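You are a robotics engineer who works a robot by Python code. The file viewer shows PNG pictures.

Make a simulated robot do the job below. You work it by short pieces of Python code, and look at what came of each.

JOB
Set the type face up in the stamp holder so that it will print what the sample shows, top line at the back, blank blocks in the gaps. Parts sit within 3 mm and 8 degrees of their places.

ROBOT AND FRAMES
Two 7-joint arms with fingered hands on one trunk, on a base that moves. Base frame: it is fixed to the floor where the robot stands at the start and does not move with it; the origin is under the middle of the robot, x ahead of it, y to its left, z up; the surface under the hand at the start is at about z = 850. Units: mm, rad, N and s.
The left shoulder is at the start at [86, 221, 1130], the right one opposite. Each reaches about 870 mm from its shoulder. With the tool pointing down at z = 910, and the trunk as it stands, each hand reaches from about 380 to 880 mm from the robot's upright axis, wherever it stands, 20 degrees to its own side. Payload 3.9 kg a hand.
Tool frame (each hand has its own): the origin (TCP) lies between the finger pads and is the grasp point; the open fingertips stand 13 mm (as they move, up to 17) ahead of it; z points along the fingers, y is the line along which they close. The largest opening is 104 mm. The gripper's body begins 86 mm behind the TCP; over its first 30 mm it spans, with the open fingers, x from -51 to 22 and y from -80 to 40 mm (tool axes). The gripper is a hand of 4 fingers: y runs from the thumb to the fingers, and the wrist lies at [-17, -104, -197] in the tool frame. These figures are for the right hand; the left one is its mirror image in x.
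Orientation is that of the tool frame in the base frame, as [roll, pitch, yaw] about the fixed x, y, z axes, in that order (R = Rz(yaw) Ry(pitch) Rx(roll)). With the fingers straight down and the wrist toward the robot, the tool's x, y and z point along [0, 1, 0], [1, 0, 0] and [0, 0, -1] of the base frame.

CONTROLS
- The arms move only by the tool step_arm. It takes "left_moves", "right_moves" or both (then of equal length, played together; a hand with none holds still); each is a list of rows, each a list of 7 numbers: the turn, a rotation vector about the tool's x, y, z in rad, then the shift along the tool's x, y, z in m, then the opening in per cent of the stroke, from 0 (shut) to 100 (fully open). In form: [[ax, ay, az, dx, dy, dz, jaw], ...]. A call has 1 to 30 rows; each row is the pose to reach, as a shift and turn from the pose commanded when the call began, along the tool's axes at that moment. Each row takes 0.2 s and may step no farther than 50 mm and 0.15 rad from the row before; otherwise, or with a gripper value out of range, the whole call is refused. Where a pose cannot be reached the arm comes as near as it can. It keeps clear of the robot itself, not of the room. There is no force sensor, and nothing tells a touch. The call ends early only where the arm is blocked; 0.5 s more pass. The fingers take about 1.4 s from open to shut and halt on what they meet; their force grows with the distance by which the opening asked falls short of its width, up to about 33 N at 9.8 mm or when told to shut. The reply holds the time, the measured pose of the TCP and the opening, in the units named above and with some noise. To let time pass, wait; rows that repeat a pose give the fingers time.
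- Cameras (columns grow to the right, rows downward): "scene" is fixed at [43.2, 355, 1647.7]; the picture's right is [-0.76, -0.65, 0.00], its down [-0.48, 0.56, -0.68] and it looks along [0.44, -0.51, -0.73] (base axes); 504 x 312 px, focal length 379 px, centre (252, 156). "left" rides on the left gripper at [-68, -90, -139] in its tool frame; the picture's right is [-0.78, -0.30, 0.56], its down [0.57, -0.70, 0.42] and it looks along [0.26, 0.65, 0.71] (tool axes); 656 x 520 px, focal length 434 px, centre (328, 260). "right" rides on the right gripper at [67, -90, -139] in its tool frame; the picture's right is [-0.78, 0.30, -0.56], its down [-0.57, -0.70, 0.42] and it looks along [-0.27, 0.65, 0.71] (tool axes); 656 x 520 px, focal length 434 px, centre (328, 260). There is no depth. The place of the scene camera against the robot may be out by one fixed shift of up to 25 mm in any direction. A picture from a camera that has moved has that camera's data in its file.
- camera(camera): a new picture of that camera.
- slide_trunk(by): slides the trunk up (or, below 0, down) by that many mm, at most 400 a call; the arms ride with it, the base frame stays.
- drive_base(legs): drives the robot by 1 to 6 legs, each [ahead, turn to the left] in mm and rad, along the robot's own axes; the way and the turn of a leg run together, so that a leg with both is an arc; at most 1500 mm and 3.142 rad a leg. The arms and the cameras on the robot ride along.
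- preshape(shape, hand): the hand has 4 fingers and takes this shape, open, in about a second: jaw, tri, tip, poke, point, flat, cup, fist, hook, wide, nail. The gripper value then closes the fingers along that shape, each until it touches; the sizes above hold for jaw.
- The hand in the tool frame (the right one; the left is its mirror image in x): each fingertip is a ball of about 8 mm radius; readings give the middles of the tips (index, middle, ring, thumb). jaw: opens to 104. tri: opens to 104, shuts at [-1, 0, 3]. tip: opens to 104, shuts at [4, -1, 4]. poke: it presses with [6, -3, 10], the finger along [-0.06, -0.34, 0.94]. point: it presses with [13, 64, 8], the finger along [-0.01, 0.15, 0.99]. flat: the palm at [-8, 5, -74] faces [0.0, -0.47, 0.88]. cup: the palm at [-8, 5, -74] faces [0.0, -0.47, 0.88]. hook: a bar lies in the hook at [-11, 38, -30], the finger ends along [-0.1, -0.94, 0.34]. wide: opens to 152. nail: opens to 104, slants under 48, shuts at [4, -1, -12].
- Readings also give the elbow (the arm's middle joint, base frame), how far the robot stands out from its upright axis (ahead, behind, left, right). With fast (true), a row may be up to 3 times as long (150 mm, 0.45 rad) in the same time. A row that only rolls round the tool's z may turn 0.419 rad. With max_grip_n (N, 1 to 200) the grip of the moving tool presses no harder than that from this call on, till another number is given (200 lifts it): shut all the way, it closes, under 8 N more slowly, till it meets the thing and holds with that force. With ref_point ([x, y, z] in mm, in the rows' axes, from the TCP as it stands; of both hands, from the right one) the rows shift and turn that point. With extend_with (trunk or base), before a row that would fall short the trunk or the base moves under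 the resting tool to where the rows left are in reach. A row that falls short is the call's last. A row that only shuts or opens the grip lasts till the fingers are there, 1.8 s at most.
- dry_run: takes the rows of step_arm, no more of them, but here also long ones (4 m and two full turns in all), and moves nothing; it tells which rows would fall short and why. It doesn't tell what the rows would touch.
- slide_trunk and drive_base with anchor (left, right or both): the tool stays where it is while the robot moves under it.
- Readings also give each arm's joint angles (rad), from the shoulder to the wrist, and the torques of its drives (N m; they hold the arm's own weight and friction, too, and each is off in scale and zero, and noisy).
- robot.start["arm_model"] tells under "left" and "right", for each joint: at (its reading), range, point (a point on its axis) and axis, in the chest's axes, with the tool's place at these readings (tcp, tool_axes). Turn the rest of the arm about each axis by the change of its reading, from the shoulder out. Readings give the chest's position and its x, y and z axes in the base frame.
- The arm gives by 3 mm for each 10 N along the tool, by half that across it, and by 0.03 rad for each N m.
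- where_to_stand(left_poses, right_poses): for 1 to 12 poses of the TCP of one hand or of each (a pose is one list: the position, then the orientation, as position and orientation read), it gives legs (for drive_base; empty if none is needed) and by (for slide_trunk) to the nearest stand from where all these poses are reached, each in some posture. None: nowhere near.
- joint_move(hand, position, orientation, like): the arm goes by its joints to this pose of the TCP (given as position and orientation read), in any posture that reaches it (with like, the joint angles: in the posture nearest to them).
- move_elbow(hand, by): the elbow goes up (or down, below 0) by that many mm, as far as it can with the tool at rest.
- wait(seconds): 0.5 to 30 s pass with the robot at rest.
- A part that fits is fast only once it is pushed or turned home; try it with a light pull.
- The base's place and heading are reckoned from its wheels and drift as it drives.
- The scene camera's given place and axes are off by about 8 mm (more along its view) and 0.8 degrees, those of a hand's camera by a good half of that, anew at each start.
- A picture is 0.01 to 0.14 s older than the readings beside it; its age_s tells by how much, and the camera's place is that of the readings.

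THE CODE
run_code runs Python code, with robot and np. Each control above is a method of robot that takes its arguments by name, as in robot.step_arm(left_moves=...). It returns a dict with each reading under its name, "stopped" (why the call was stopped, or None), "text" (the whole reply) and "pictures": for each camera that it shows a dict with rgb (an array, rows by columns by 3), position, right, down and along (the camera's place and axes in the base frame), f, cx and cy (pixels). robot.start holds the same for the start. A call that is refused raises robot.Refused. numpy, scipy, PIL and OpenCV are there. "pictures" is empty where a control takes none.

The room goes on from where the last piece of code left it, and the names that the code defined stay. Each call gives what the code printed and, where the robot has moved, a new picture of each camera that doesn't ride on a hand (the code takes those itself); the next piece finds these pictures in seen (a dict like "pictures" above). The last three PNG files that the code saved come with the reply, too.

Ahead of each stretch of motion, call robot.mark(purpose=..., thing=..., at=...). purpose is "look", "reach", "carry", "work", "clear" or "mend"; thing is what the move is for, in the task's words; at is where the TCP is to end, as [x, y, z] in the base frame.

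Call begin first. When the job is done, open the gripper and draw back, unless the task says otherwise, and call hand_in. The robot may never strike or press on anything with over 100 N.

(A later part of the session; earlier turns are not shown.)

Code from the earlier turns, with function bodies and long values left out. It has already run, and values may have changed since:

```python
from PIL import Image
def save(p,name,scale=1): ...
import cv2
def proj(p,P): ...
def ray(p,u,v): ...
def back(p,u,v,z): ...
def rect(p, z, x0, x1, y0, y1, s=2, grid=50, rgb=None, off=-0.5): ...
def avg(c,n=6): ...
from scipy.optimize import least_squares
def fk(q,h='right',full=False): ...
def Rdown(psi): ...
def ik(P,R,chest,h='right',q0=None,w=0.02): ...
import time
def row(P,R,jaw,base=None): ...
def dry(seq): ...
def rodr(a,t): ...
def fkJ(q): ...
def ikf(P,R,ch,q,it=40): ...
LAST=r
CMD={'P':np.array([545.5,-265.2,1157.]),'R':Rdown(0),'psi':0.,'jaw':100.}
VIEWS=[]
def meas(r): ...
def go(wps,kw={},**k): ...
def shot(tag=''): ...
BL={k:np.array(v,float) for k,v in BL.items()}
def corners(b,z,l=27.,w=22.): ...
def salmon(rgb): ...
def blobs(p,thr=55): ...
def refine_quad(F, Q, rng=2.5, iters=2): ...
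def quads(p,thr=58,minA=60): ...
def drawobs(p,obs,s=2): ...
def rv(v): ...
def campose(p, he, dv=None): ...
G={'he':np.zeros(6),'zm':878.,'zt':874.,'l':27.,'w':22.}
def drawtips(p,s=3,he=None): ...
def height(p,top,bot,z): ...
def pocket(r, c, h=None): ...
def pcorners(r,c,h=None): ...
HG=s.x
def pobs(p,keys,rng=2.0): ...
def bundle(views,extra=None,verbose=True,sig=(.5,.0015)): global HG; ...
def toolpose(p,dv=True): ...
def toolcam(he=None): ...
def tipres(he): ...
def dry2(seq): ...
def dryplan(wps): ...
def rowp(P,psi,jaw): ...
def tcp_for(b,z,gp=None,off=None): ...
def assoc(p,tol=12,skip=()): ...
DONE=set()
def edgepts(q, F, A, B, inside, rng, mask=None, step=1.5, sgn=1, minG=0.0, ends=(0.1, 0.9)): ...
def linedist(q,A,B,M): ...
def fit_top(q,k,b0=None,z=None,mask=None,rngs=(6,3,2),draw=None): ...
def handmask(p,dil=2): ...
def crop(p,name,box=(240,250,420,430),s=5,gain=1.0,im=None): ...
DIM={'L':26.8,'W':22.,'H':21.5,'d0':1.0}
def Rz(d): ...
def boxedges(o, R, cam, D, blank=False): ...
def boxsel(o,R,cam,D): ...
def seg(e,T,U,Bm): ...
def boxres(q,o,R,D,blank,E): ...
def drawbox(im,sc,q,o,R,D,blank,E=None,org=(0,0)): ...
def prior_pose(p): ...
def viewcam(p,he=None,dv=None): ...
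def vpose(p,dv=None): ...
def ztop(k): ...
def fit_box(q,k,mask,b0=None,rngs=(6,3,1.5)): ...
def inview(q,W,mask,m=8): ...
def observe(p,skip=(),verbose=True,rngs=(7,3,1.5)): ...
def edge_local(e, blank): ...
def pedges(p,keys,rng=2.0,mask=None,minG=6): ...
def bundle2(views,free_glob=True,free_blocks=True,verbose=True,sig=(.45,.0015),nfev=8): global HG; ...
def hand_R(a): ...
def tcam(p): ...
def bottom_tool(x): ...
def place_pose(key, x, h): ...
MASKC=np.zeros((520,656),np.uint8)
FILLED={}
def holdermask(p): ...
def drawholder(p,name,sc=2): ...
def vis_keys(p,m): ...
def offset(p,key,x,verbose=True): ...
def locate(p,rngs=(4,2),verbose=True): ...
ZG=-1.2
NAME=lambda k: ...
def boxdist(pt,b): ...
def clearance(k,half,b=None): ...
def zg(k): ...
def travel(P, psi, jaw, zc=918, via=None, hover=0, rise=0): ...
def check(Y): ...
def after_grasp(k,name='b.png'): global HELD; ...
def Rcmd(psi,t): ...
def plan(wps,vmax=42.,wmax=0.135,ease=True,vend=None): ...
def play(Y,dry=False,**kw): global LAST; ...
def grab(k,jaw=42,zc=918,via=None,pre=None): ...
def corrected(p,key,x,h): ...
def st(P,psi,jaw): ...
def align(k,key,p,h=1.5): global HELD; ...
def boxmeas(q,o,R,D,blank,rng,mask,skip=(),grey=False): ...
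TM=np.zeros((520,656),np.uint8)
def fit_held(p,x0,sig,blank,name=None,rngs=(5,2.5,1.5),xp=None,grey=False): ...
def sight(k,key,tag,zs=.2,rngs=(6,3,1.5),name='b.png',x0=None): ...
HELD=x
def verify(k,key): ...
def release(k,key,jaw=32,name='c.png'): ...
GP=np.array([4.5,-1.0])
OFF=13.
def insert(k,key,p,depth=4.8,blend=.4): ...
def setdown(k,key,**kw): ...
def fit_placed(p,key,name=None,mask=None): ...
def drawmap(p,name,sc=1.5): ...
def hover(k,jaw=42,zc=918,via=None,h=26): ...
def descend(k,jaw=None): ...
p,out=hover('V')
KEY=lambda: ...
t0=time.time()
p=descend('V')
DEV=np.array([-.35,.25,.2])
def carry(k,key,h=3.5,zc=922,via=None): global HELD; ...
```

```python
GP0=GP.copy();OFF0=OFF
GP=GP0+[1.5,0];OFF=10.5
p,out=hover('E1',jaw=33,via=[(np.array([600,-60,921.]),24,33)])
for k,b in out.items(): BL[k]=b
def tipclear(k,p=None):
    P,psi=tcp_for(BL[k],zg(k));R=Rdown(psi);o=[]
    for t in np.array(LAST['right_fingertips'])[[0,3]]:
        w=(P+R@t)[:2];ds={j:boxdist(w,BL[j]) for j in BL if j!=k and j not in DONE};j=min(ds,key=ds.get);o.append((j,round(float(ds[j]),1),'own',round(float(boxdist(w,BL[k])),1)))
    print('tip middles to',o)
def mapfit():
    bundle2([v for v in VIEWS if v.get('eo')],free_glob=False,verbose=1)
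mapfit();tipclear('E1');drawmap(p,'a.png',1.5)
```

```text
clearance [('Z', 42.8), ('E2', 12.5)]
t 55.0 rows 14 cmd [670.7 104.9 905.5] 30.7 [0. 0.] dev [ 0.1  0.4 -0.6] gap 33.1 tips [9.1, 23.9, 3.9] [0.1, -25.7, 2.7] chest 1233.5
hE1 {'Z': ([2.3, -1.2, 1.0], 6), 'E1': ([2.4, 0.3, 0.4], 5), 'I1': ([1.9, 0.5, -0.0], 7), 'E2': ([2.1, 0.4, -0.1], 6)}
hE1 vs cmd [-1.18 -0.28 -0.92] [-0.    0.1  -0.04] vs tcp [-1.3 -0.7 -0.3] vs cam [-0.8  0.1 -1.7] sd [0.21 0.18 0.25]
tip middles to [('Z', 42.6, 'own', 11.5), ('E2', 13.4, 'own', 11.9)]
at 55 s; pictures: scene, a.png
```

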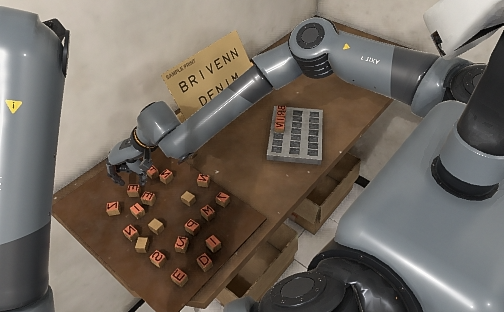

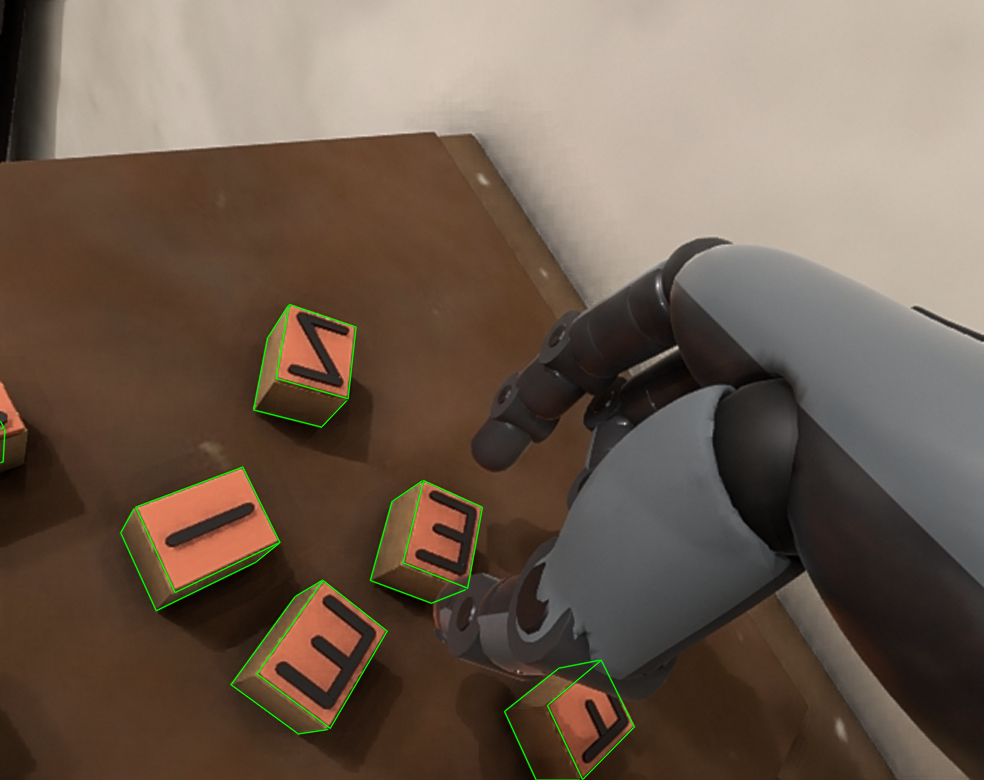

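```python
def descend(k,jaw=None,w=.75):
    p=VIEWS[-1];dev=(vpose(p)[0]-p['Pc'])*w
    P,psi=tcp_for(BL[k],zg(k));P=P-dev;jaw=CMD['jaw'] if jaw is None else jaw
    Y=plan([(P+[0,0,17],psi,jaw),(P,psi,jaw)]);check(Y)
    play(np.vstack([Y,np.r_[P,psi,0,0,0]]),max_grip_n=10)
    return after_grasp(k)
p=descend('E1');GP=GP0.copy();OFF=OFF0
observe(p,skip=['E1']);save(p,'a.png',1.5)
```

```text
t 57.3 rows 4 cmd [672.2 105.1 880.2] 30.7 [0. 0.] dev [ 0.1  0.2 -0.2] gap 21.8 tips [8.3, 17.3, 4.5] [-1.0, -20.2, 3.3] chest 1233.5
gE1 vs cmd [-1.31  0.05 -0.59] [ 0.01  0.01 -0.09] vs tcp [-1.4 -0.1 -0.4] vs cam [-0.8 -0.2  0.4] sd [0.06 0.04 0.16]
held E1 [ 4.83 -0.89 -1.55 14.37 -0.72  1.34] was [ 5.6 -0.8 -1.1] [('t0', 24, 0.4), ('t2', 8, 0.1), ('t3', 32, 0.0), ('b2', 11, 0.3), ('b3', 31, 0.1), ('v0', 15, 0.4)]
gE1 {'Z': ([0.1, 0.2, -0.0], 6), 'I1': ([-0.0, -0.0, 0.0], 7), 'E2': ([0.0, 0.1, -0.5], 6)}
at 57 s; pictures: scene, b.png, a.png
```

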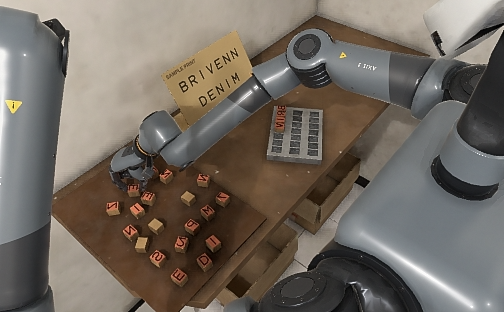

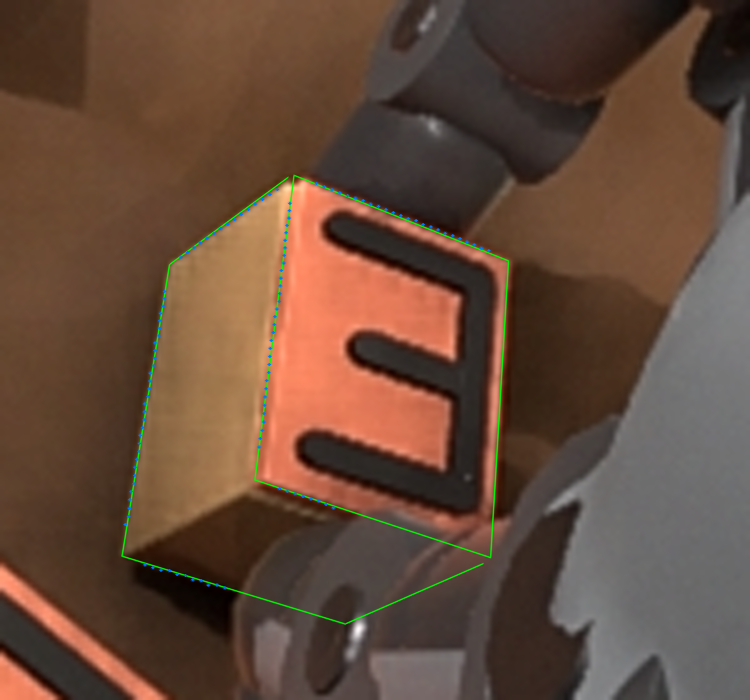

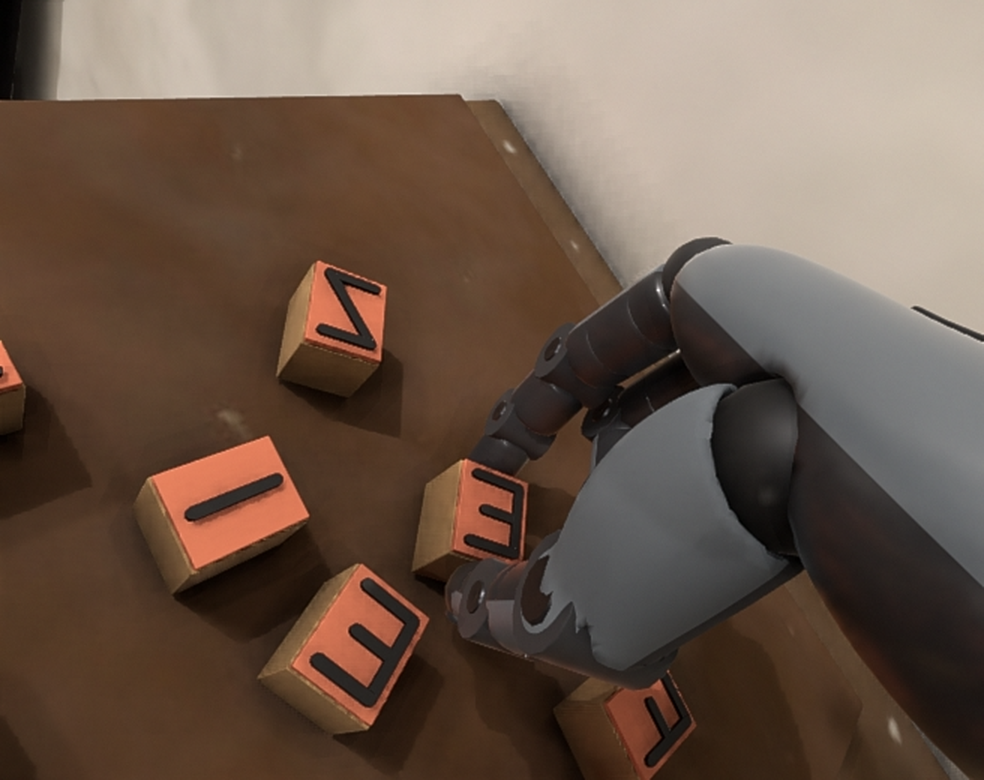

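```python
ok=setdown('E1',(0,2))
if ok: p=grab('N3',jaw=40)
```

```text
t 60.8 rows 15 cmd [ 517.1 -288.9  893.2] 20.8 [0. 0.] dev [-0.4  0.5 -0. ] gap 21.8 tips [8.3, 17.3, 4.5] [0.5, -21.6, 2.6] chest 1233.7
pE1 vs cmd [-0.81  0.2   0.29] [-0.13  0.02  0.13] vs tcp [-0.4 -0.3  0.3] vs cam [ 0.4 -0.5 -1.4] sd [0.05 0.04 0.1 ]
held [ 5.24 -0.99 -1.59 12.35 -0.32  0.95] change [-0.5 -0.2 -0.  -0.3  0.4 -0.4] [('t0', 24, 0.4), ('t2', 9, 0.1), ('t3', 32, 0.0), ('b2', 12, 0.0), ('b3', 31, 0.1), ('v0', 15, 0.7)]
to pocket: back 0.61 left 0.11, foot over rim 3.62, yaw 0.18, lean [1.  0.4]
t 61.6 rows 3 cmd [ 517.4 -288.5  884.9] 21.0 [0. 0.] dev [-1.5 -0.2  0.5] gap 21.8 tips [8.3, 17.3, 4.5] [0.5, -21.6, 2.6] chest 1233.7
iE1 vs cmd [-0.88 -0.57  0.16] [-0.14  0.04 -0.11] vs tcp [ 0.6 -0.3 -0.4] vs cam [ 0.5 -0.2 -1.5] sd [0.05 0.04 0.1 ]
to pocket: back 0.63 left 0.52, foot over rim -4.90, yaw 0.24, lean [1.1 0.4]
edge shifts in hand (px) [0.4, -0.1, 0.6] torque change [-0.1 -0.   0.1  0.2]
IN
t 63.6 rows 4 cmd [ 517.4 -288.5  908.9] 21.0 [0. 0.] dev [-1.4  0.6  0.7] gap 33.1 tips [9.0, 24.0, 5.1] [-0.3, -25.7, 3.0] chest 1233.7
rE1 vs cmd [-0.98  0.27  0.07] [-0.16 -0.05 -0.09] vs tcp [ 0.4 -0.3 -0.7] vs cam [-0.  -0.1  0.1] sd [0.06 0.05 0.12]
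E1 face over rim 14.8 off [-0.4 -0.4] yaw -0.0 [22, 14, 30]
SEATED
clearance [('b3', 47.1), ('7', 42.8)]
t 67.4 rows 11 cmd [559.1 -32.6 879.5] 16.5 [0. 0.] dev [1.3 1.4 0.1] gap 21.3 tips [7.5, 15.6, 3.5] [-1.3, -20.6, 3.0] chest 1234.2
gN3 vs cmd [-1.4   0.54  0.61] [0.1  0.2  0.01] vs tcp [-2.7 -0.9  0.5] vs cam [-0.4 -0.3 -0.1] sd [0.15 0.07 0.24]
held N3 [ 2.64 -0.92 -1.   15.62 -0.45  1.15] was [ 3.6  0.2 -0.6] [('t0', 24, 0.2), ('t3', 33, 0.0), ('b2', 8, 0.3), ('b3', 31, 0.1), ('v0', 15, 0.2)]
at 67 s; pictures: scene, c.png, b.png
```

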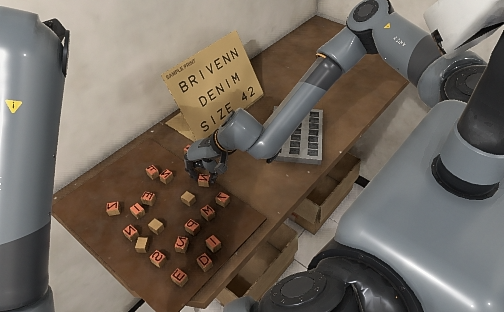

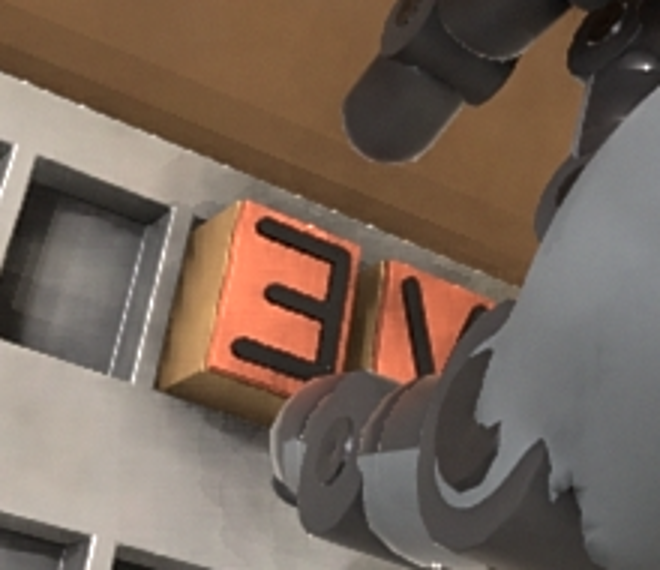

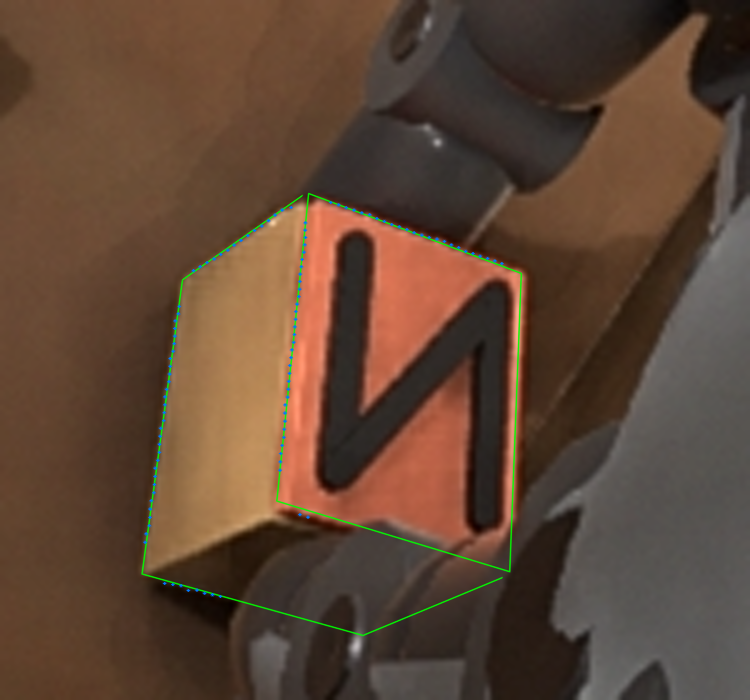

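```python
DEV=np.array([-.6,.15,.2])
def insert(k,key,p,depth=4.8):
    P,psi=corrected(p,key,HELD,-depth)
    if p['tag'][0]=='p':
        d=vpose(p)[0]-p['Pc'];P=P-np.array([.2,-.3,0])+[.25,.25,.6]*(d-[-.8,.25,.1])
    top=min(depth+1.8,CMD['P'][2]-P[2])
    play(np.array([st(P+[0,0,top],psi,0),st(P+[0,0,depth*.55],psi,0),st(P,psi,0)]))
    return verify(k,key)
ok=setdown('N3',(0,1))
```

```text
t 69.8 rows 10 cmd [ 501.7 -264.4  893.8] 20.4 [0. 0.] dev [-0.7 -0.3  0.1] gap 20.4 tips [7.5, 15.6, 3.5] [-0.4, -21.3, 3.0] chest 1231.0
pN3 vs cmd [-0.42  0.22 -0.31] [-0.09  0.25 -0.01] vs tcp [ 0.3  0.5 -0.4] vs cam [ 0.6 -0.8 -0.3] sd [0.08 0.06 0.15]
held [ 3.17 -1.17 -1.03 13.95 -0.11  0.49] change [-0.4 -0.4 -0.   0.9  0.3 -0.7] [('t0', 24, 0.2), ('t2', 5, 0.2), ('t3', 32, -0.0), ('b2', 9, 0.0), ('b3', 31, 0.1), ('v0', 15, 0.5)]
to pocket: back 0.08 left 0.17, foot over rim 3.03, yaw -0.91, lean [0.7 0.1]
t 70.9 rows 3 cmd [ 501.5 -263.9  885.7] 19.5 [0. 0.] dev [-0.9  1.  -0.1] gap 20.4 tips [7.5, 15.6, 3.5] [-0.4, -21.3, 3.0] chest 1231.0
iN3 vs cmd [-0.37 -0.16  0.12] [-0.12  0.22  0.04] vs tcp [ 0.6 -1.2  0.2] vs cam [ 0.4 -0.9 -0.3] sd [0.07 0.06 0.15]
to pocket: back 0.09 left 0.05, foot over rim -4.62, yaw -0.05, lean [0.7 0.1]
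edge shifts in hand (px) [0.2, 0.1, 0.4] torque change [-0.4 -0.2 -0.1  0.4]
IN
t 72.9 rows 4 cmd [ 501.5 -263.9  909.7] 19.5 [0. 0.] dev [-1.5  1.2 -0.5] gap 32.1 tips [7.9, 24.4, 4.7] [0.6, -25.6, 2.8] chest 1231.5
rN3 vs cmd [-1.58  0.2  -0.46] [-0.06  0.23  0.03] vs tcp [-0.1 -1.   0.1] vs cam [ 0.2 -0.5  0. ] sd [0.08 0.06 0.17]
N3 face over rim 14.3 off [-0.1 -0.3] yaw -0.1 [22, 11, 30]
SEATED
at 73 s; pictures: scene, b.png, c.png
```

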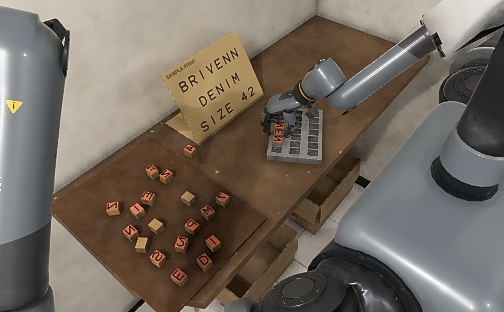

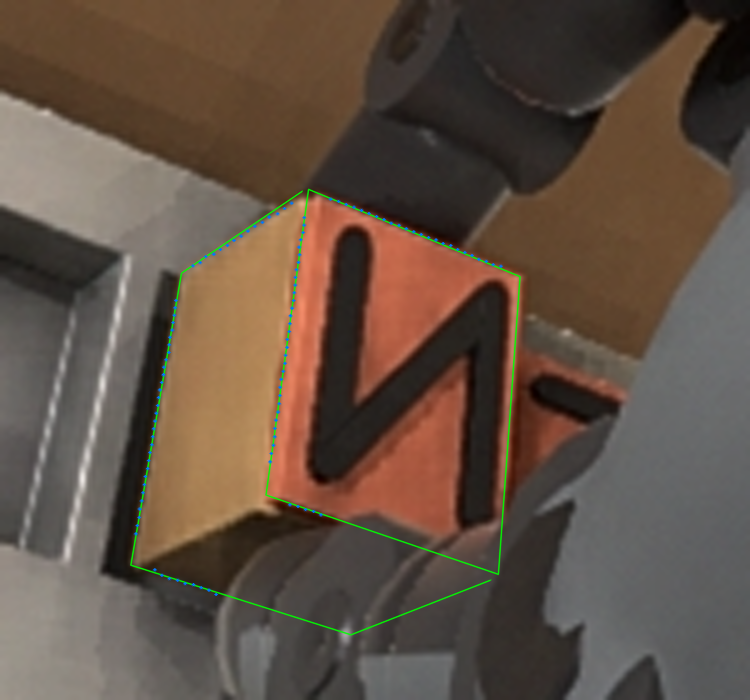

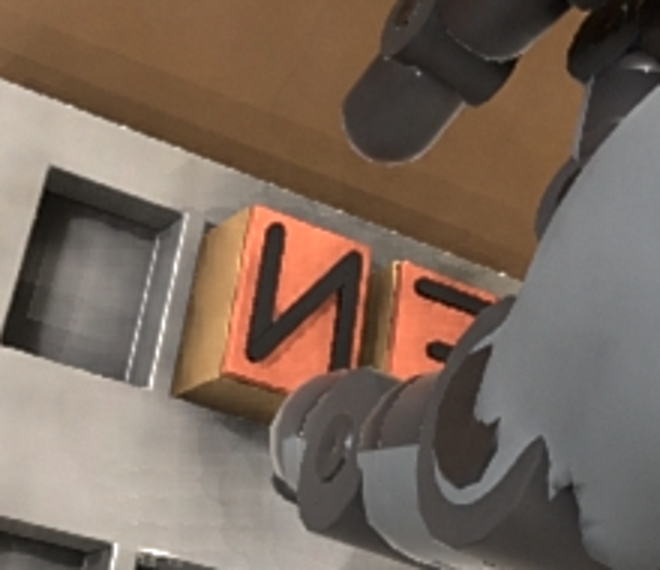

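```python
def tri(obs):
    A=np.zeros((3,3));b=np.zeros(3)
    for p,uv in obs:
        q=viewcam(p);d=ray(q,*uv);M=np.eye(3)-np.outer(d,d);A+=M;b+=M@q['position']
    return np.linalg.solve(A,b).round(1)
V={v['tag']:v for v in VIEWS}
print('card top-left',tri([(V['start'],(215.5,67.5)),(V['w1'],(393,19))]),'bottom-left',tri([(V['start'],(96,255.5)),(V['w1'],(250.5,235)),(V['hB'],(359,95))]))
print('wall foot',back(viewcam(V['w1']),250,104,850),back(viewcam(V['hE1']),316,90,850))
OUT=np.array([146.,208.])
def ocorners(): return corners(HG[:3],HG[3],*OUT)
def oedges(p,rng,mask):
    q=viewcam(p);f=p['rgb'].astype(float);C=ocorners();E=[];cen=C.mean(0)
    for i in range(4):
        A,B=C[i],C[(i+1)%4];n=(A+B)/2-cen
        if n@(q['position']-A)>-10*np.linalg.norm(n): continue      # only edges seen against the table
        ts=np.linspace(0,1,41);W=A+ts[:,None]*(B-A);ok=np.array([inview(q,w[None],mask)>0 for w in W])
        if ok.sum()<4: continue
        a,b=W[ok][0],W[ok][-1];t,M,w=edgepts(q,f[...,2],a,b,cen,rng,mask,minG=5,ends=(.03,.97))
        if len(M)<12: continue
        r=linedist(q,A,B,M);co=np.polyfit(t,r,1)
        for _ in range(3):
            g=np.abs(r-np.polyval(co,t))<max(.5,np.median(np.abs(r-np.polyval(co,t)))*2);co=np.polyfit(t[g],r[g],1)
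        if g.mean()>.6: M=M[g];E.append((i,M[np.linspace(0,len(M)-1,12).round().astype(int)]))
    return E
for t in ['start','w1','pB2','rB','rR','rV','rE1','rN3','iN3']:
    p=V[t];q=viewcam(p);m=MASKC.copy() if t not in('start','w1') else handmask(p)*0;o=[]
    for i,M in oedges(p,7,m):
        W=np.array([back(q,*u,HG[3]) for u in M]);loc=(W[:,:2]-HG[:2])@Rz(HG[2])[:2,:2];o.append((i,np.median(loc[:,i%2]).round(2),loc[:,i%2].std().round(2)))
    print(t,o)
save(V['rN3'],'a.png',1.5)
```

```text
card top-left [ 789.7 -119.6 1043.5] bottom-left [ 676.1 -122.4  852.7]
wall foot [844.27301663 -63.60791187 850.        ] [831.57696627 276.94225624 850.        ]
start [(0, np.float64(74.95), np.float64(0.11)), (1, np.float64(-104.41), np.float64(1.73))]
w1 [(1, np.float64(-104.92), np.float64(0.2))]
pB2 [(0, np.float64(74.68), np.float64(0.07)), (1, np.float64(-104.85), np.float64(0.06))]
rB [(0, np.float64(74.68), np.float64(0.11)), (1, np.float64(-104.92), np.float64(0.07))]
rR [(0, np.float64(74.65), np.float64(0.07)), (1, np.float64(-105.02), np.float64(0.11))]
rV [(0, np.float64(74.59), np.float64(0.08)), (1, np.float64(-104.89), np.float64(0.12)), (3, np.float64(104.59), np.float64(0.03))]
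rE1 [(0, np.float64(74.73), np.float64(0.08)), (1, np.float64(-104.97), np.float64(0.16))]
rN3 [(0, np.float64(74.66), np.float64(0.07))]
iN3 [(0, np.float64(74.64), np.float64(0.05))]
at 73 s; pictures: a.png
```

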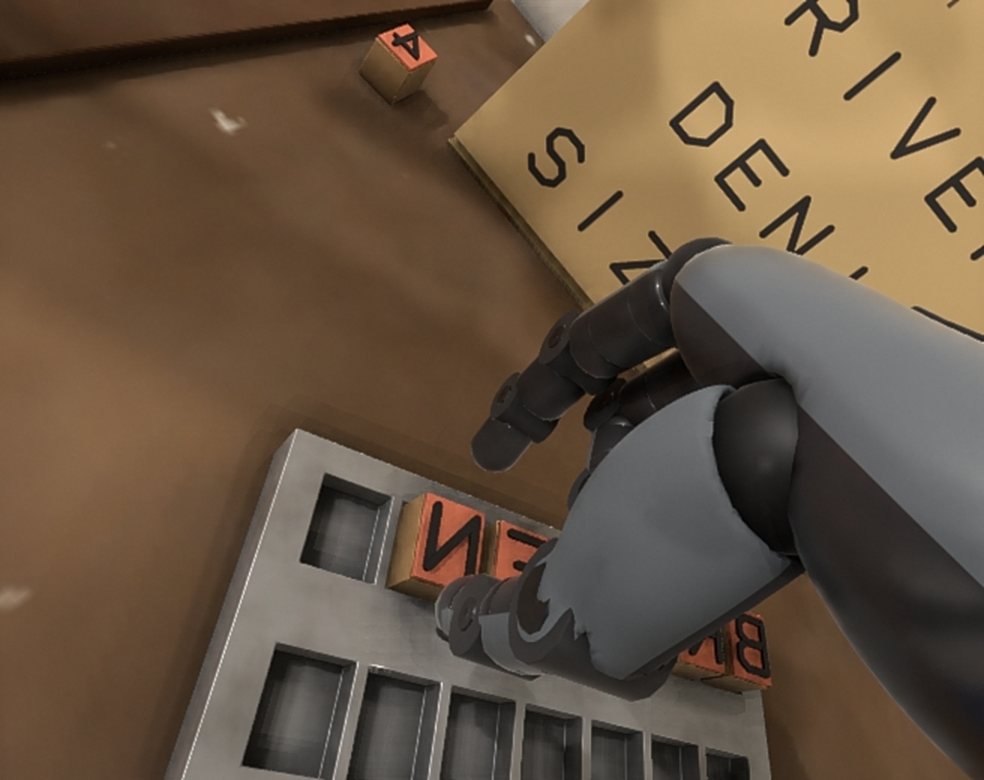

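```python
OUT=np.array([149.35,209.6]);ZP=13.6;PL={}
def oedges(p,rng,mask):
    q=viewcam(p);f=p['rgb'].astype(float);C=ocorners();E=[];cen=C.mean(0);gray=f.mean(2)
    for i in range(4):
        A,B=C[i],C[(i+1)%4];n=(A+B)/2-cen;side=n@(q['position']-A)/np.linalg.norm(n)
        if -8<side<25: continue
        ts=np.linspace(0,1,41);W=A+ts[:,None]*(B-A);ok=np.array([inview(q,w[None],mask)>0 for w in W])
        if ok.sum()<4: continue
        a,b=W[ok][0],W[ok][-1];t,M,w=edgepts(q,f[...,2] if side<0 else gray,a,b,cen,rng,mask,minG=5,ends=(.03,.97))
        if len(M)<12: continue
        r=linedist(q,A,B,M);co=np.polyfit(t,r,1)
        for _ in range(3):
            g=np.abs(r-np.polyval(co,t))<max(.5,np.median(np.abs(r-np.polyval(co,t)))*2);co=np.polyfit(t[g],r[g],1)
        if g.mean()>.6: M=M[g];E.append((A,B,M[np.linspace(0,len(M)-1,12).round().astype(int)],1. if side<0 else .4,'o%d'%i))
    return E
def placed_edges(p,key,b,rng):
    q=viewcam(p);bl=FILLED[key][0]=='b';o=np.r_[b[:2],HG[3]+ZP]
    E=boxmeas(q,o,Rz(b[2]),DIM,bl,rng,MASKC,skip=[(a,i) for a in 'bv' for i in range(4)])
    return [(e,M) for e,M in E if len(M)>=10 and (e[2] or bl or FILLED[key][0]=='I' or e[1]!=1)]
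def locate(p,rngs=(5,2),verbose=True):
    p['eo']={};m=holdermask(p);vpose(p);sg=np.repeat([.5,.0015],3);p.setdefault('d',np.zeros(6))
    for rng in rngs:
        p['pe']=pedges(p,vis_keys(p,m),rng,m,minG=3);S=[]
        for k,E in p['pe'].items():
            C=pcorners(*k);S+=[(C[i],C[(i+1)%4],M,1.,'p') for i,M in E]
        S+=oedges(p,rng,m);q=viewcam(p)
        for key,bs in PL.items():
            b=np.mean(bs,0)
            if inview(q,corners(b,HG[3]+ZP),MASKC)<.75: continue
            T,U,Bm=boxedges(np.r_[b[:2],HG[3]+ZP],Rz(b[2]),None,DIM,FILLED[key][0]=='b')
            for e,M in placed_edges(p,key,b,min(rng,3)): S.append((*seg(e,T,U,Bm),M[np.linspace(0,len(M)-1,6).round().astype(int)],.5,'b'))
        c=max(.5,rng/4)
        def f(d):
            q=viewcam(p,dv=d);r=np.concatenate([linedist(q,A,B,M)*w for A,B,M,w,_ in S])
            return np.r_[np.sign(r)*c*np.sqrt(np.log1p((r/c)**2))/.6,d/sg]
        s=least_squares(f,p['d'],x_scale=sg,max_nfev=10);p['d']=s.x
    p['sd']=np.sqrt(np.diag(np.linalg.inv(s.jac.T@s.jac)));q=viewcam(p)
    if verbose:
        P,R=vpose(p);print(p['tag'],'vs cmd',(P-p['Pc']).round(2),'sd',p['sd'][:3].round(2),'edges',sum(x[4]=='p' for x in S),sum(x[4]=='b' for x in S),[(x[4],round(float(np.median(linedist(q,*x[:3]))),1)) for x in S if x[4][0]=='o'])
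    if p['tag'][0] in 'pr' and p['sd'][2]<.2:
        for key in FILLED:
            b=pocket(*key) if key not in PL else np.mean(PL[key],0);bl=FILLED[key][0]=='b'
            if inview(q,corners(b,HG[3]+ZP),MASKC)<1: continue
            for rng in (3.5,1.5):
                E=placed_edges(p,key,b,rng)
                if len(E)<3: break
                b=least_squares(lambda y:np.concatenate(boxres(q,np.r_[y[:2],HG[3]+ZP],Rz(y[2]),DIM,bl,E)),b,loss='cauchy',f_scale=.5).x
            else:
                if np.abs(b-pocket(*key))[:2].max()<1.5: PL.setdefault(key,[]).append(b)
p=V['rN3'];locate(p);print({k:(np.mean(v,0)-pocket(*k)).round(1) for k,v in PL.items()});PL.clear()
p=grab('N1',jaw=40);save(p,'a.png',1.5)
```

```text
rN3 vs cmd [-1.58  0.21 -0.45] sd [0.08 0.06 0.14] edges 25 0 [('o0', 0.0), ('o1', 0.1), ('o3', -0.3)]
{}
clearance [('F', 29.2), ('F', 40.2)]
t 77.2 rows 13 cmd [645.3  26.  879.5] 80.9 [0. 0.] dev [-1.2  1.  -0.2] gap 20.1 tips [8.1, 15.7, 3.9] [-1.8, -20.7, 2.7] chest 1230.4
gN1 vs cmd [-1.15 -2.39 -0.38] [-0.03  0.14 -0.29] vs tcp [ 0.1 -3.4 -0.2] vs cam [-0.5 -2.  -0.5] sd [0.05 0.12 0.18]
held N1 [ 2.83 -1.48 -1.98 16.2  -0.3   0.51] was [ 3.8  1.5 -1.6] [('t0', 24, 0.2), ('t3', 33, -0.0), ('b2', 8, 0.4), ('b3', 31, 0.0), ('v0', 15, 0.3)]
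at 77 s; pictures: scene, b.png, a.png
```

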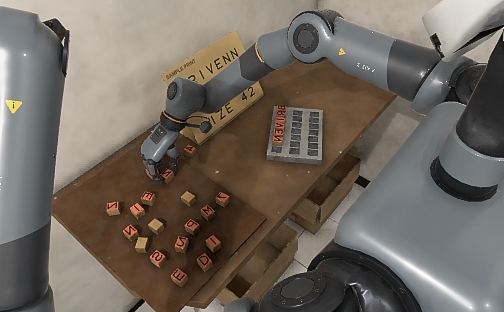

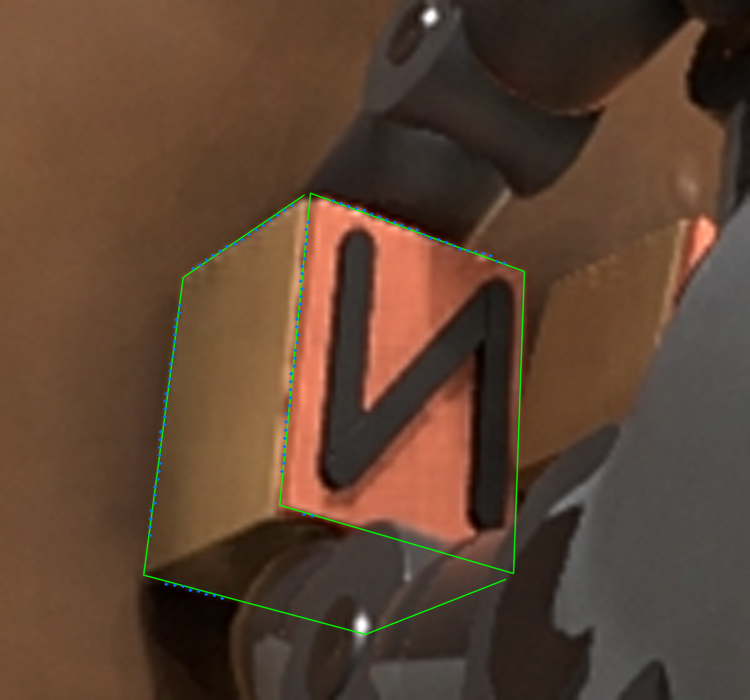

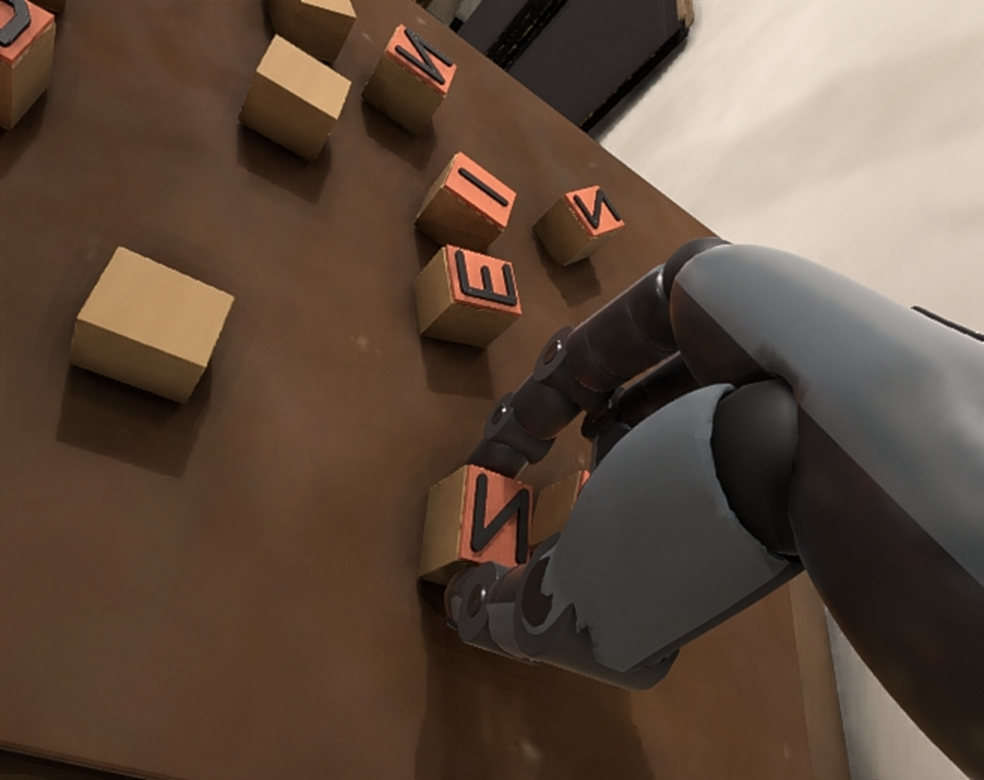

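```python
def recal():
    global GP,GP0,ZG,DEV,ZP
    q0=toolcam();A0=np.array([q0['right'],q0['down'],q0['along']]).T;g=A0.T@(np.r_[GP,ZG]-q0['position'])
    ref=[v for v in VIEWS if v['tag'][0]=='p' and v.get('pe')];h0=HG.copy()
    key=[v for v in VIEWS if (v.get('eo') and len(v['eo'])>=2) or v['tag'] in ('start','pB2','aR','iI3','iV','iE1','iN3') or (v['tag'][0]=='i' and len(v.get('pe',{}))>=5 and VIEWS.index(v) if False else False)]
    bundle2(key)
    q1=toolcam();A1=np.array([q1['right'],q1['down'],q1['along']]).T;g1=q1['position']+A1@g
    print('grasp point',np.r_[GP,ZG],'->',g1.round(2));GP=g1[:2];GP0=GP.copy();ZG=g1[2]
    for k in PL: PL[k]=[b+pocket(*k)-pocket(*k,h0) for b in PL[k]]
    ds=[]
    for v in ref: locate(v,(5,2),verbose=False);ds.append(vpose(v)[0]-v['Pc'])
    print('hover devs',np.round(ds,2).tolist());return np.mean(ds,0)
p=VIEWS[-1];BL['N2']=np.array([570.,191,0]);out=observe(p,skip=['N1'])
for k,b in out.items(): BL[k]=b
FILLED_save=dict(FILLED);PLs=dict(PL);PL.clear()
_F=FILLED.copy();FILLED.clear()
try: DM=recal()
finally: FILLED.update(_F)
print(DM,{k:v.round(1).tolist() for k,v in BL.items() if k not in DONE})
```

```text
gN1 {'Z': ([0.1, -0.3, 0.6], 6), 'I1': ([0.0, 1.0, 0.1], 7), 'E2': ([-0.1, 0.2, -1.1], 5), 'N2': ([1.5, -2.1, 0.6], 4), 'b2': ([0.0, -0.2, 0.1], 7), 'b3': ([0.1, -0.1, 0.1], 7)}
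rms 0.45 he [-1.89 -0.61 -4.06] [ 0.47 -0.2  -0.13] sd [0.69 0.59 1.01] [0.05 0.04 0.05]
zm zt l w L W H [881.06 872.1   26.35  21.71  26.91  21.85  21.6 ] [1.29 1.29]
holder [ 486.62 -333.54   33.36  870.14   26.97   49.84   28.31   23.31] [0.41 0.34 0.07 1.29 0.04 0.07 0.04 0.04]
start vs cmd [ 0.01  0.13 -0.09] [-0.    0.04  0.05] vs tcp [-0.5  0.5  0.9] vs cam [ 1.3 -0.5 -0.2] sd [0.36 0.34 0.41]
w1 vs cmd [-0.27 -0.33  0.01] [-0.05  0.22  0.11] vs tcp [ 1.  -0.5 -0.1] vs cam [ 0.5  1.1 -0.3] sd [0.24 0.27 0.24]
w2 vs cmd [0.33 0.07 0.23] [-0.03 -0.23 -0.04] vs tcp [1.  1.  0.9] vs cam [0.8 0.7 0.9] sd [0.22 0.2  0.22]
hB vs cmd [ 0.19 -0.35  0.43] [0.05 0.28 0.01] vs tcp [-1.1  0.3  0.4] vs cam [ 1.4  0.8 -1.2] sd [0.26 0.26 0.19]
gB vs cmd [ 0.25 -0.1   0.38] [0.04 0.29 0.06] vs tcp [-0.2 -1.1  0.3] vs cam [ 0.3 -0.2 -0.4] sd [0.26 0.26 0.18]
pB2 vs cmd [-0.25  0.31 -0.25] [0.01 0.14 0.02] vs tcp [ 0.6 -0.   1.4] vs cam [ 0.4 -0.5 -1. ] sd [0.22 0.23 0.2 ]
gR vs cmd [0.24 0.26 0.08] [-0.2  -0.06  0.21] vs tcp [ 0.  -0.8 -0.4] vs cam [1.3 0.1 0.6] sd [0.29 0.23 0.26]
aR vs cmd [-0.14  0.39 -0.2 ] [-0.11  0.13 -0.09] vs tcp [-0.2 -0.4  1.8] vs cam [ 0.7  0.3 -0.1] sd [0.2  0.21 0.2 ]
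iI3 vs cmd [-0.04  0.2  -0.26] [-0.03  0.3  -0.21] vs tcp [ 0.5 -0.7  0.6] vs cam [-0.3 -0.6 -0. ] sd [0.18 0.19 0.19]
hV vs cmd [0.47 0.43 0.14] [ 0.16 -0.18 -0.07] vs tcp [-1.3 -1.1  0.5] vs cam [ 0.6  0.5 -1.2] sd [0.22 0.21 0.24]
gV vs cmd [0.5  0.37 0.2 ] [ 0.18 -0.1   0.1 ] vs tcp [-0.2 -0.3  0.7] vs cam [-0.6 -0.2 -0.8] sd [0.23 0.21 0.23]
iV vs cmd [-0.45 -0.23  0.11] [0.14 0.07 0.05] vs tcp [-0.2 -0.3 -0.4] vs cam [ 0.5 -0.2 -0.9] sd [0.18 0.18 0.19]
hE1 vs cmd [-0.78 -0.14 -0.57] [ 0.    0.06 -0.09] vs tcp [-0.9 -0.6  0. ] vs cam [-0.4  0.2 -1.3] sd [0.38 0.27 0.26]
gE1 vs cmd [-0.8   0.22 -0.53] [ 0.02  0.02 -0.13] vs tcp [-0.9  0.1 -0.3] vs cam [-0.3 -0.   0.5] sd [0.37 0.27 0.24]
iE1 vs cmd [-0.65 -0.36  0.26] [-0.17  0.03 -0.12] vs tcp [ 0.8 -0.1 -0.3] vs cam [ 0.7  0.  -1.4] sd [0.18 0.18 0.2 ]
gN3 vs cmd [-0.79  0.78  0.5 ] [0.09 0.23 0.05] vs tcp [-2.  -0.7  0.4] vs cam [ 0.2 -0.1 -0.2] sd [0.28 0.2  0.28]
iN3 vs cmd [-0.13  0.1   0.25] [-0.14  0.21  0.03] vs tcp [ 0.8 -0.9  0.4] vs cam [ 0.7 -0.6 -0.1] sd [0.19 0.19 0.22]
gN1 vs cmd [-0.69 -1.31 -0.68] [-0.04  0.11 -0.25] vs tcp [ 0.5 -2.3 -0.5] vs cam [-0.  -0.9 -0.8] sd [0.33 0.43 0.25]
grasp point [ 4.5 -1.  -1.2] -> [ 4.94 -1.51 -1.54]
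hover devs [[-0.58, 0.04, -0.44], [-0.24, 0.31, -0.32], [-0.35, 0.75, 0.8], [-0.64, 0.32, 0.32], [-0.55, 0.24, -0.24], [-0.56, 0.4, 0.34], [-0.14, 0.46, -0.28]]
[-0.43807752  0.35967273  0.02520577] {'Z': [660.8, 176.5, 52.8], 'F': [680.1, 40.3, -6.1], 'N1': [640.7, 26.2, 93.9], 'I1': [609.7, 142.3, -2.5], 'E2': [619.6, 101.7, 22.7], 'N2': [571.4, 189.4, 0.8], 'b1': [521.0, 193.0, -52.0], 'b2': [541.6, 140.7, 5.2], 'b3': [544.2, 36.6, 5.7], 'S': [468.0, 195.0, 2.0], '2': [460.0, 135.0, 125.0], 'P': [475.0, 87.0, 5.4], 'M': [476.3, 34.9, -5.7], '7': [477.5, -16.9, 7.1], 'E3': [401.0, 193.0, 182.0], 'D': [387.0, 133.0, 173.0], 'I2': [407.0, 85.4, -6.2], '4': [668.2, -81.2, 9.7]}
at 77 s; pictures: none, as the robot has not moved
```

```python
DEV=np.array([-.4,.3,.05]);DP=np.array([-.45,.36,0.])
def insert(k,key,p,depth=4.8):
    P,psi=corrected(p,key,HELD,-depth)
    if p['tag'][0]=='p':
        d=vpose(p)[0]-p['Pc'];P=P-np.array([.15,-.3,0])+[.25,.25,.6]*(d-DP)
    top=min(depth+1.8,CMD['P'][2]-P[2])
    play(np.array([st(P+[0,0,top],psi,0),st(P+[0,0,depth*.55],psi,0),st(P,psi,0)]))
    return verify(k,key)
p=VIEWS[-1];Pt,Rt=vpose(p);o=Rt.T@(np.r_[BL['N1'][:2],G['zm']]-Pt);print(o.round(2))
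x0=HELD.copy();x0[2]=o[2]-.3
HELD,info=fit_held(p,x0,np.array([5,5,.3,10,3,3]),False);print(HELD.round(2),info)
ok=setdown('N1',(0,0))
```

```text
[ 4.18  0.79 -2.23]
[ 3.42 -2.2  -2.63 16.15 -0.5   0.35] [('t0', 24, 0.3), ('t3', 33, 0.0), ('b2', 8, 0.3), ('b3', 31, -0.0), ('v0', 15, 0.4)]
t 80.3 rows 13 cmd [ 487.6 -242.   892.6] 20.2 [0. 0.] dev [-0.8 -0.  -0.5] gap 20.1 tips [8.1, 15.7, 3.9] [-0.5, -21.2, 3.3] chest 1230.9
pN1 vs cmd [-0.75  0.31 -0.36] sd [0.13 0.09 0.2 ] edges 17 0 [('o0', 0.0), ('o1', 0.1), ('o3', -0.1)]
held [ 3.93 -2.32 -2.64 14.19 -0.15  0.29] change [-0.4 -0.2 -0.   1.   0.3 -0.1] [('t0', 24, 0.1), ('t2', 4, 0.1), ('t3', 33, 0.0), ('b2', 8, -0.2), ('b3', 31, 0.1), ('v0', 15, 0.6)]
to pocket: back 0.59 left -0.02, foot over rim 3.10, yaw -0.94, lean [0.4 0.1]
t 81.1 rows 3 cmd [ 487.9 -241.4  884.4] 19.2 [0. 0.] dev [-0.5  0.7 -0.8] gap 20.1 tips [8.1, 15.7, 3.9] [-0.5, -21.2, 3.3] chest 1230.9
iN1 vs cmd [-0.03 -0.1   0.45] sd [0.13 0.09 0.18] edges 17 0 [('o0', 0.1), ('o1', -0.1), ('o3', 0.1)]
to pocket: back -0.34 left 0.40, foot over rim -4.21, yaw -0.11, lean [0.3 0.1]
edge shifts in hand (px) [0.1, 0.0, 0.7] torque change [ 0.  -0.4 -0.2  0.1]
IN
t 83.2 rows 4 cmd [ 487.9 -241.4  908.4] 19.2 [0. 0.] dev [-0.3  0.6  0.5] gap 31.9 tips [8.9, 24.1, 5.0] [0.1, -26.2, 3.1] chest 1230.9
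rN1 vs cmd [0.53 0.29 0.35] sd [0.12 0.1  0.22] edges 16 0 [('o0', 0.2), ('o1', 0.1), ('o3', 0.1)]
N1 face over rim 14.9 off [0.5 0.3] yaw 0.2 [22, 12, 31]
SEATED
at 83 s; pictures: scene, b.png, c.png
```

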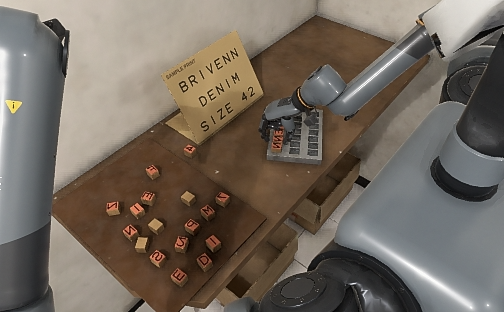

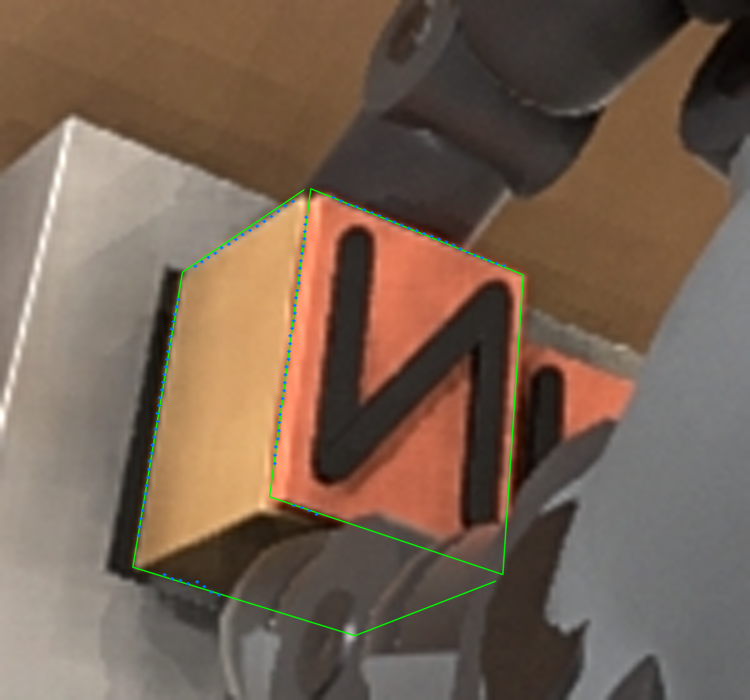

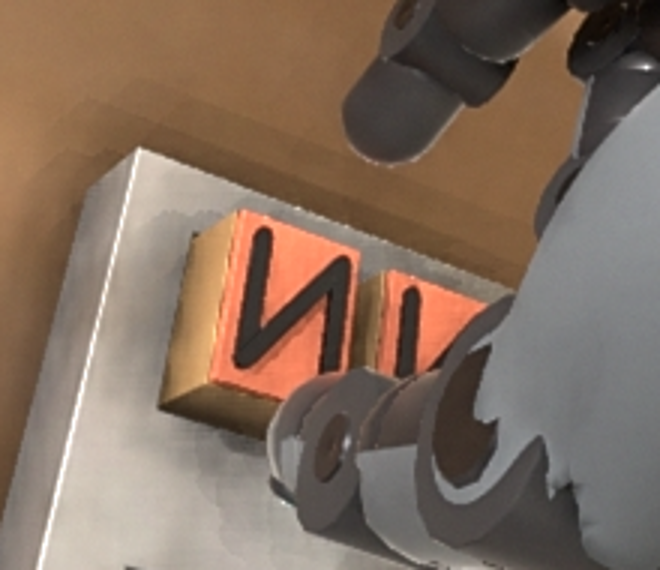

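```python
def zg(k): return ztop(k)+ZG
BL['b1']=np.array([523.,191,128.])
p,out=hover('b1',jaw=38)
for k,b in out.items(): BL[k]=b
mapfit();tipclear('b1');drawmap(p,'a.png',1.5)
```

```text
clearance [('S', 25.7), ('b2', 17.7)]
t 86.8 rows 16 cmd [526.8 194.5 905.5] 115.0 [0. 0.] dev [-0.3 -1.1 -0.9] gap 36.5 tips [8.0, 26.4, 4.5] [-1.1, -28.2, 3.8] chest 1227.9
hb1 {'b1': ([5.1, 2.5, -0.8], 7), 'b2': ([0.7, 1.1, 0.1], 7), '2': ([0.5, -0.1, -5.8], 4), 'E3': ([4.0, -2.4, 4.0], 6)}
hb1 vs cmd [-1.25 -1.86  0.05] [-0.1   0.21 -0.05] vs tcp [-0.9 -0.8  1. ] vs cam [ 1.1  0.4 -0.3] sd [0.2  0.19 0.27]
tip middles to [('S', 33.9, 'own', 14.4), ('N2', 16.2, 'own', 13.9)]
at 87 s; pictures: scene, a.png
```

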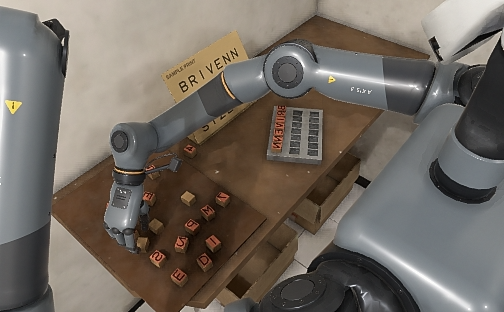

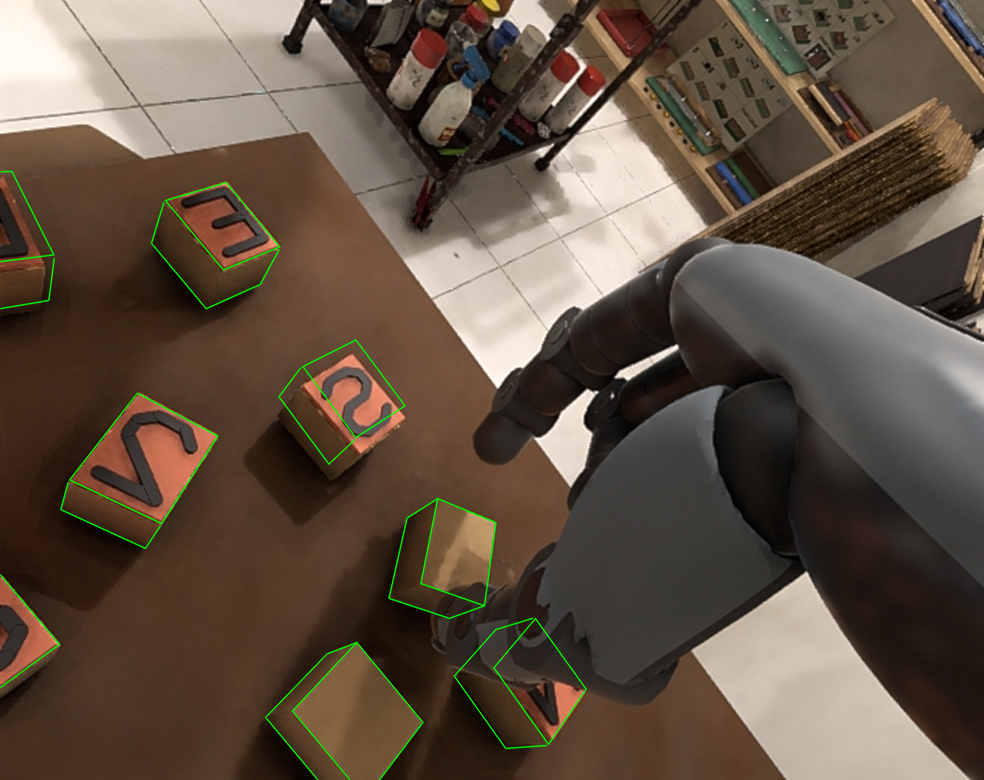

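```python
q=viewcam(p);BL['S']=np.r_[back(q,354/1.5,403/1.5,G['zm'])[:2],3]
out=observe(p,rngs=(7,3,1.5))
for k,b in out.items(): BL[k]=b
mapfit();tipclear('b1');print({k:v.round(1).tolist() for k,v in BL.items() if k not in DONE})
p=descend('b1');drawmap(p,'a.png',1.5)
```

```text
hb1 {'b1': ([-0.0, -0.0, 0.2], 7), 'b2': ([-0.0, 0.0, 0.0], 7), '2': ([0.1, 0.1, -0.3], 4), 'E3': ([-0.1, 0.0, 0.2], 6)}
hb1 vs cmd [-1.26 -1.86  0.04] [-0.1   0.2  -0.05] vs tcp [-0.9 -0.8  1. ] vs cam [ 1.1  0.4 -0.3] sd [0.2  0.19 0.27]
tip middles to [('S', 31.6, 'own', 14.4), ('N2', 16.2, 'own', 13.9)]
{'Z': [660.9, 176.6, 52.8], 'F': [680.2, 40.3, -6.1], 'I1': [609.8, 142.4, -2.6], 'E2': [619.7, 101.8, 22.7], 'N2': [571.5, 189.5, 0.7], 'b1': [527.5, 192.6, 127.0], 'b2': [541.7, 140.8, 5.2], 'b3': [544.3, 36.7, 5.7], 'S': [472.1, 191.1, 3.0], '2': [459.8, 133.8, 119.5], 'P': [475.1, 87.1, 5.4], 'M': [476.4, 35.0, -5.7], '7': [477.6, -16.8, 7.1], 'E3': [404.3, 189.8, 185.7], 'D': [387.0, 133.0, 173.0], 'I2': [407.0, 85.5, -6.2], '4': [668.3, -81.2, 9.7]}
t 89.1 rows 4 cmd [532.3 197.4 879.5] 114.0 [0. 0.] dev [ 0.6 -1.5  0.5] gap 18.7 tips [7.2, 14.6, 4.4] [-0.5, -21.9, 3.0] chest 1232.7
gb1 vs cmd [-0.67 -1.09  0.06] [-0.04  0.2  -0.16] vs tcp [-1.2  0.4 -0.5] vs cam [ 0.4 -1.5  0.4] sd [0.04 0.06 0.15]
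held b1 [ 4.58 -2.62 -1.65 15.62 -0.51  1.1 ] was [ 5.3 -1.7 -1.5] [('t0', 24, -0.1), ('t1', 28, -0.1), ('t2', 4, -0.1), ('t3', 32, -0.0), ('b2', 10, -0.2), ('b3', 30, 0.0), ('v0', 14, 0.2)]
at 89 s; pictures: scene, b.png, a.png
```

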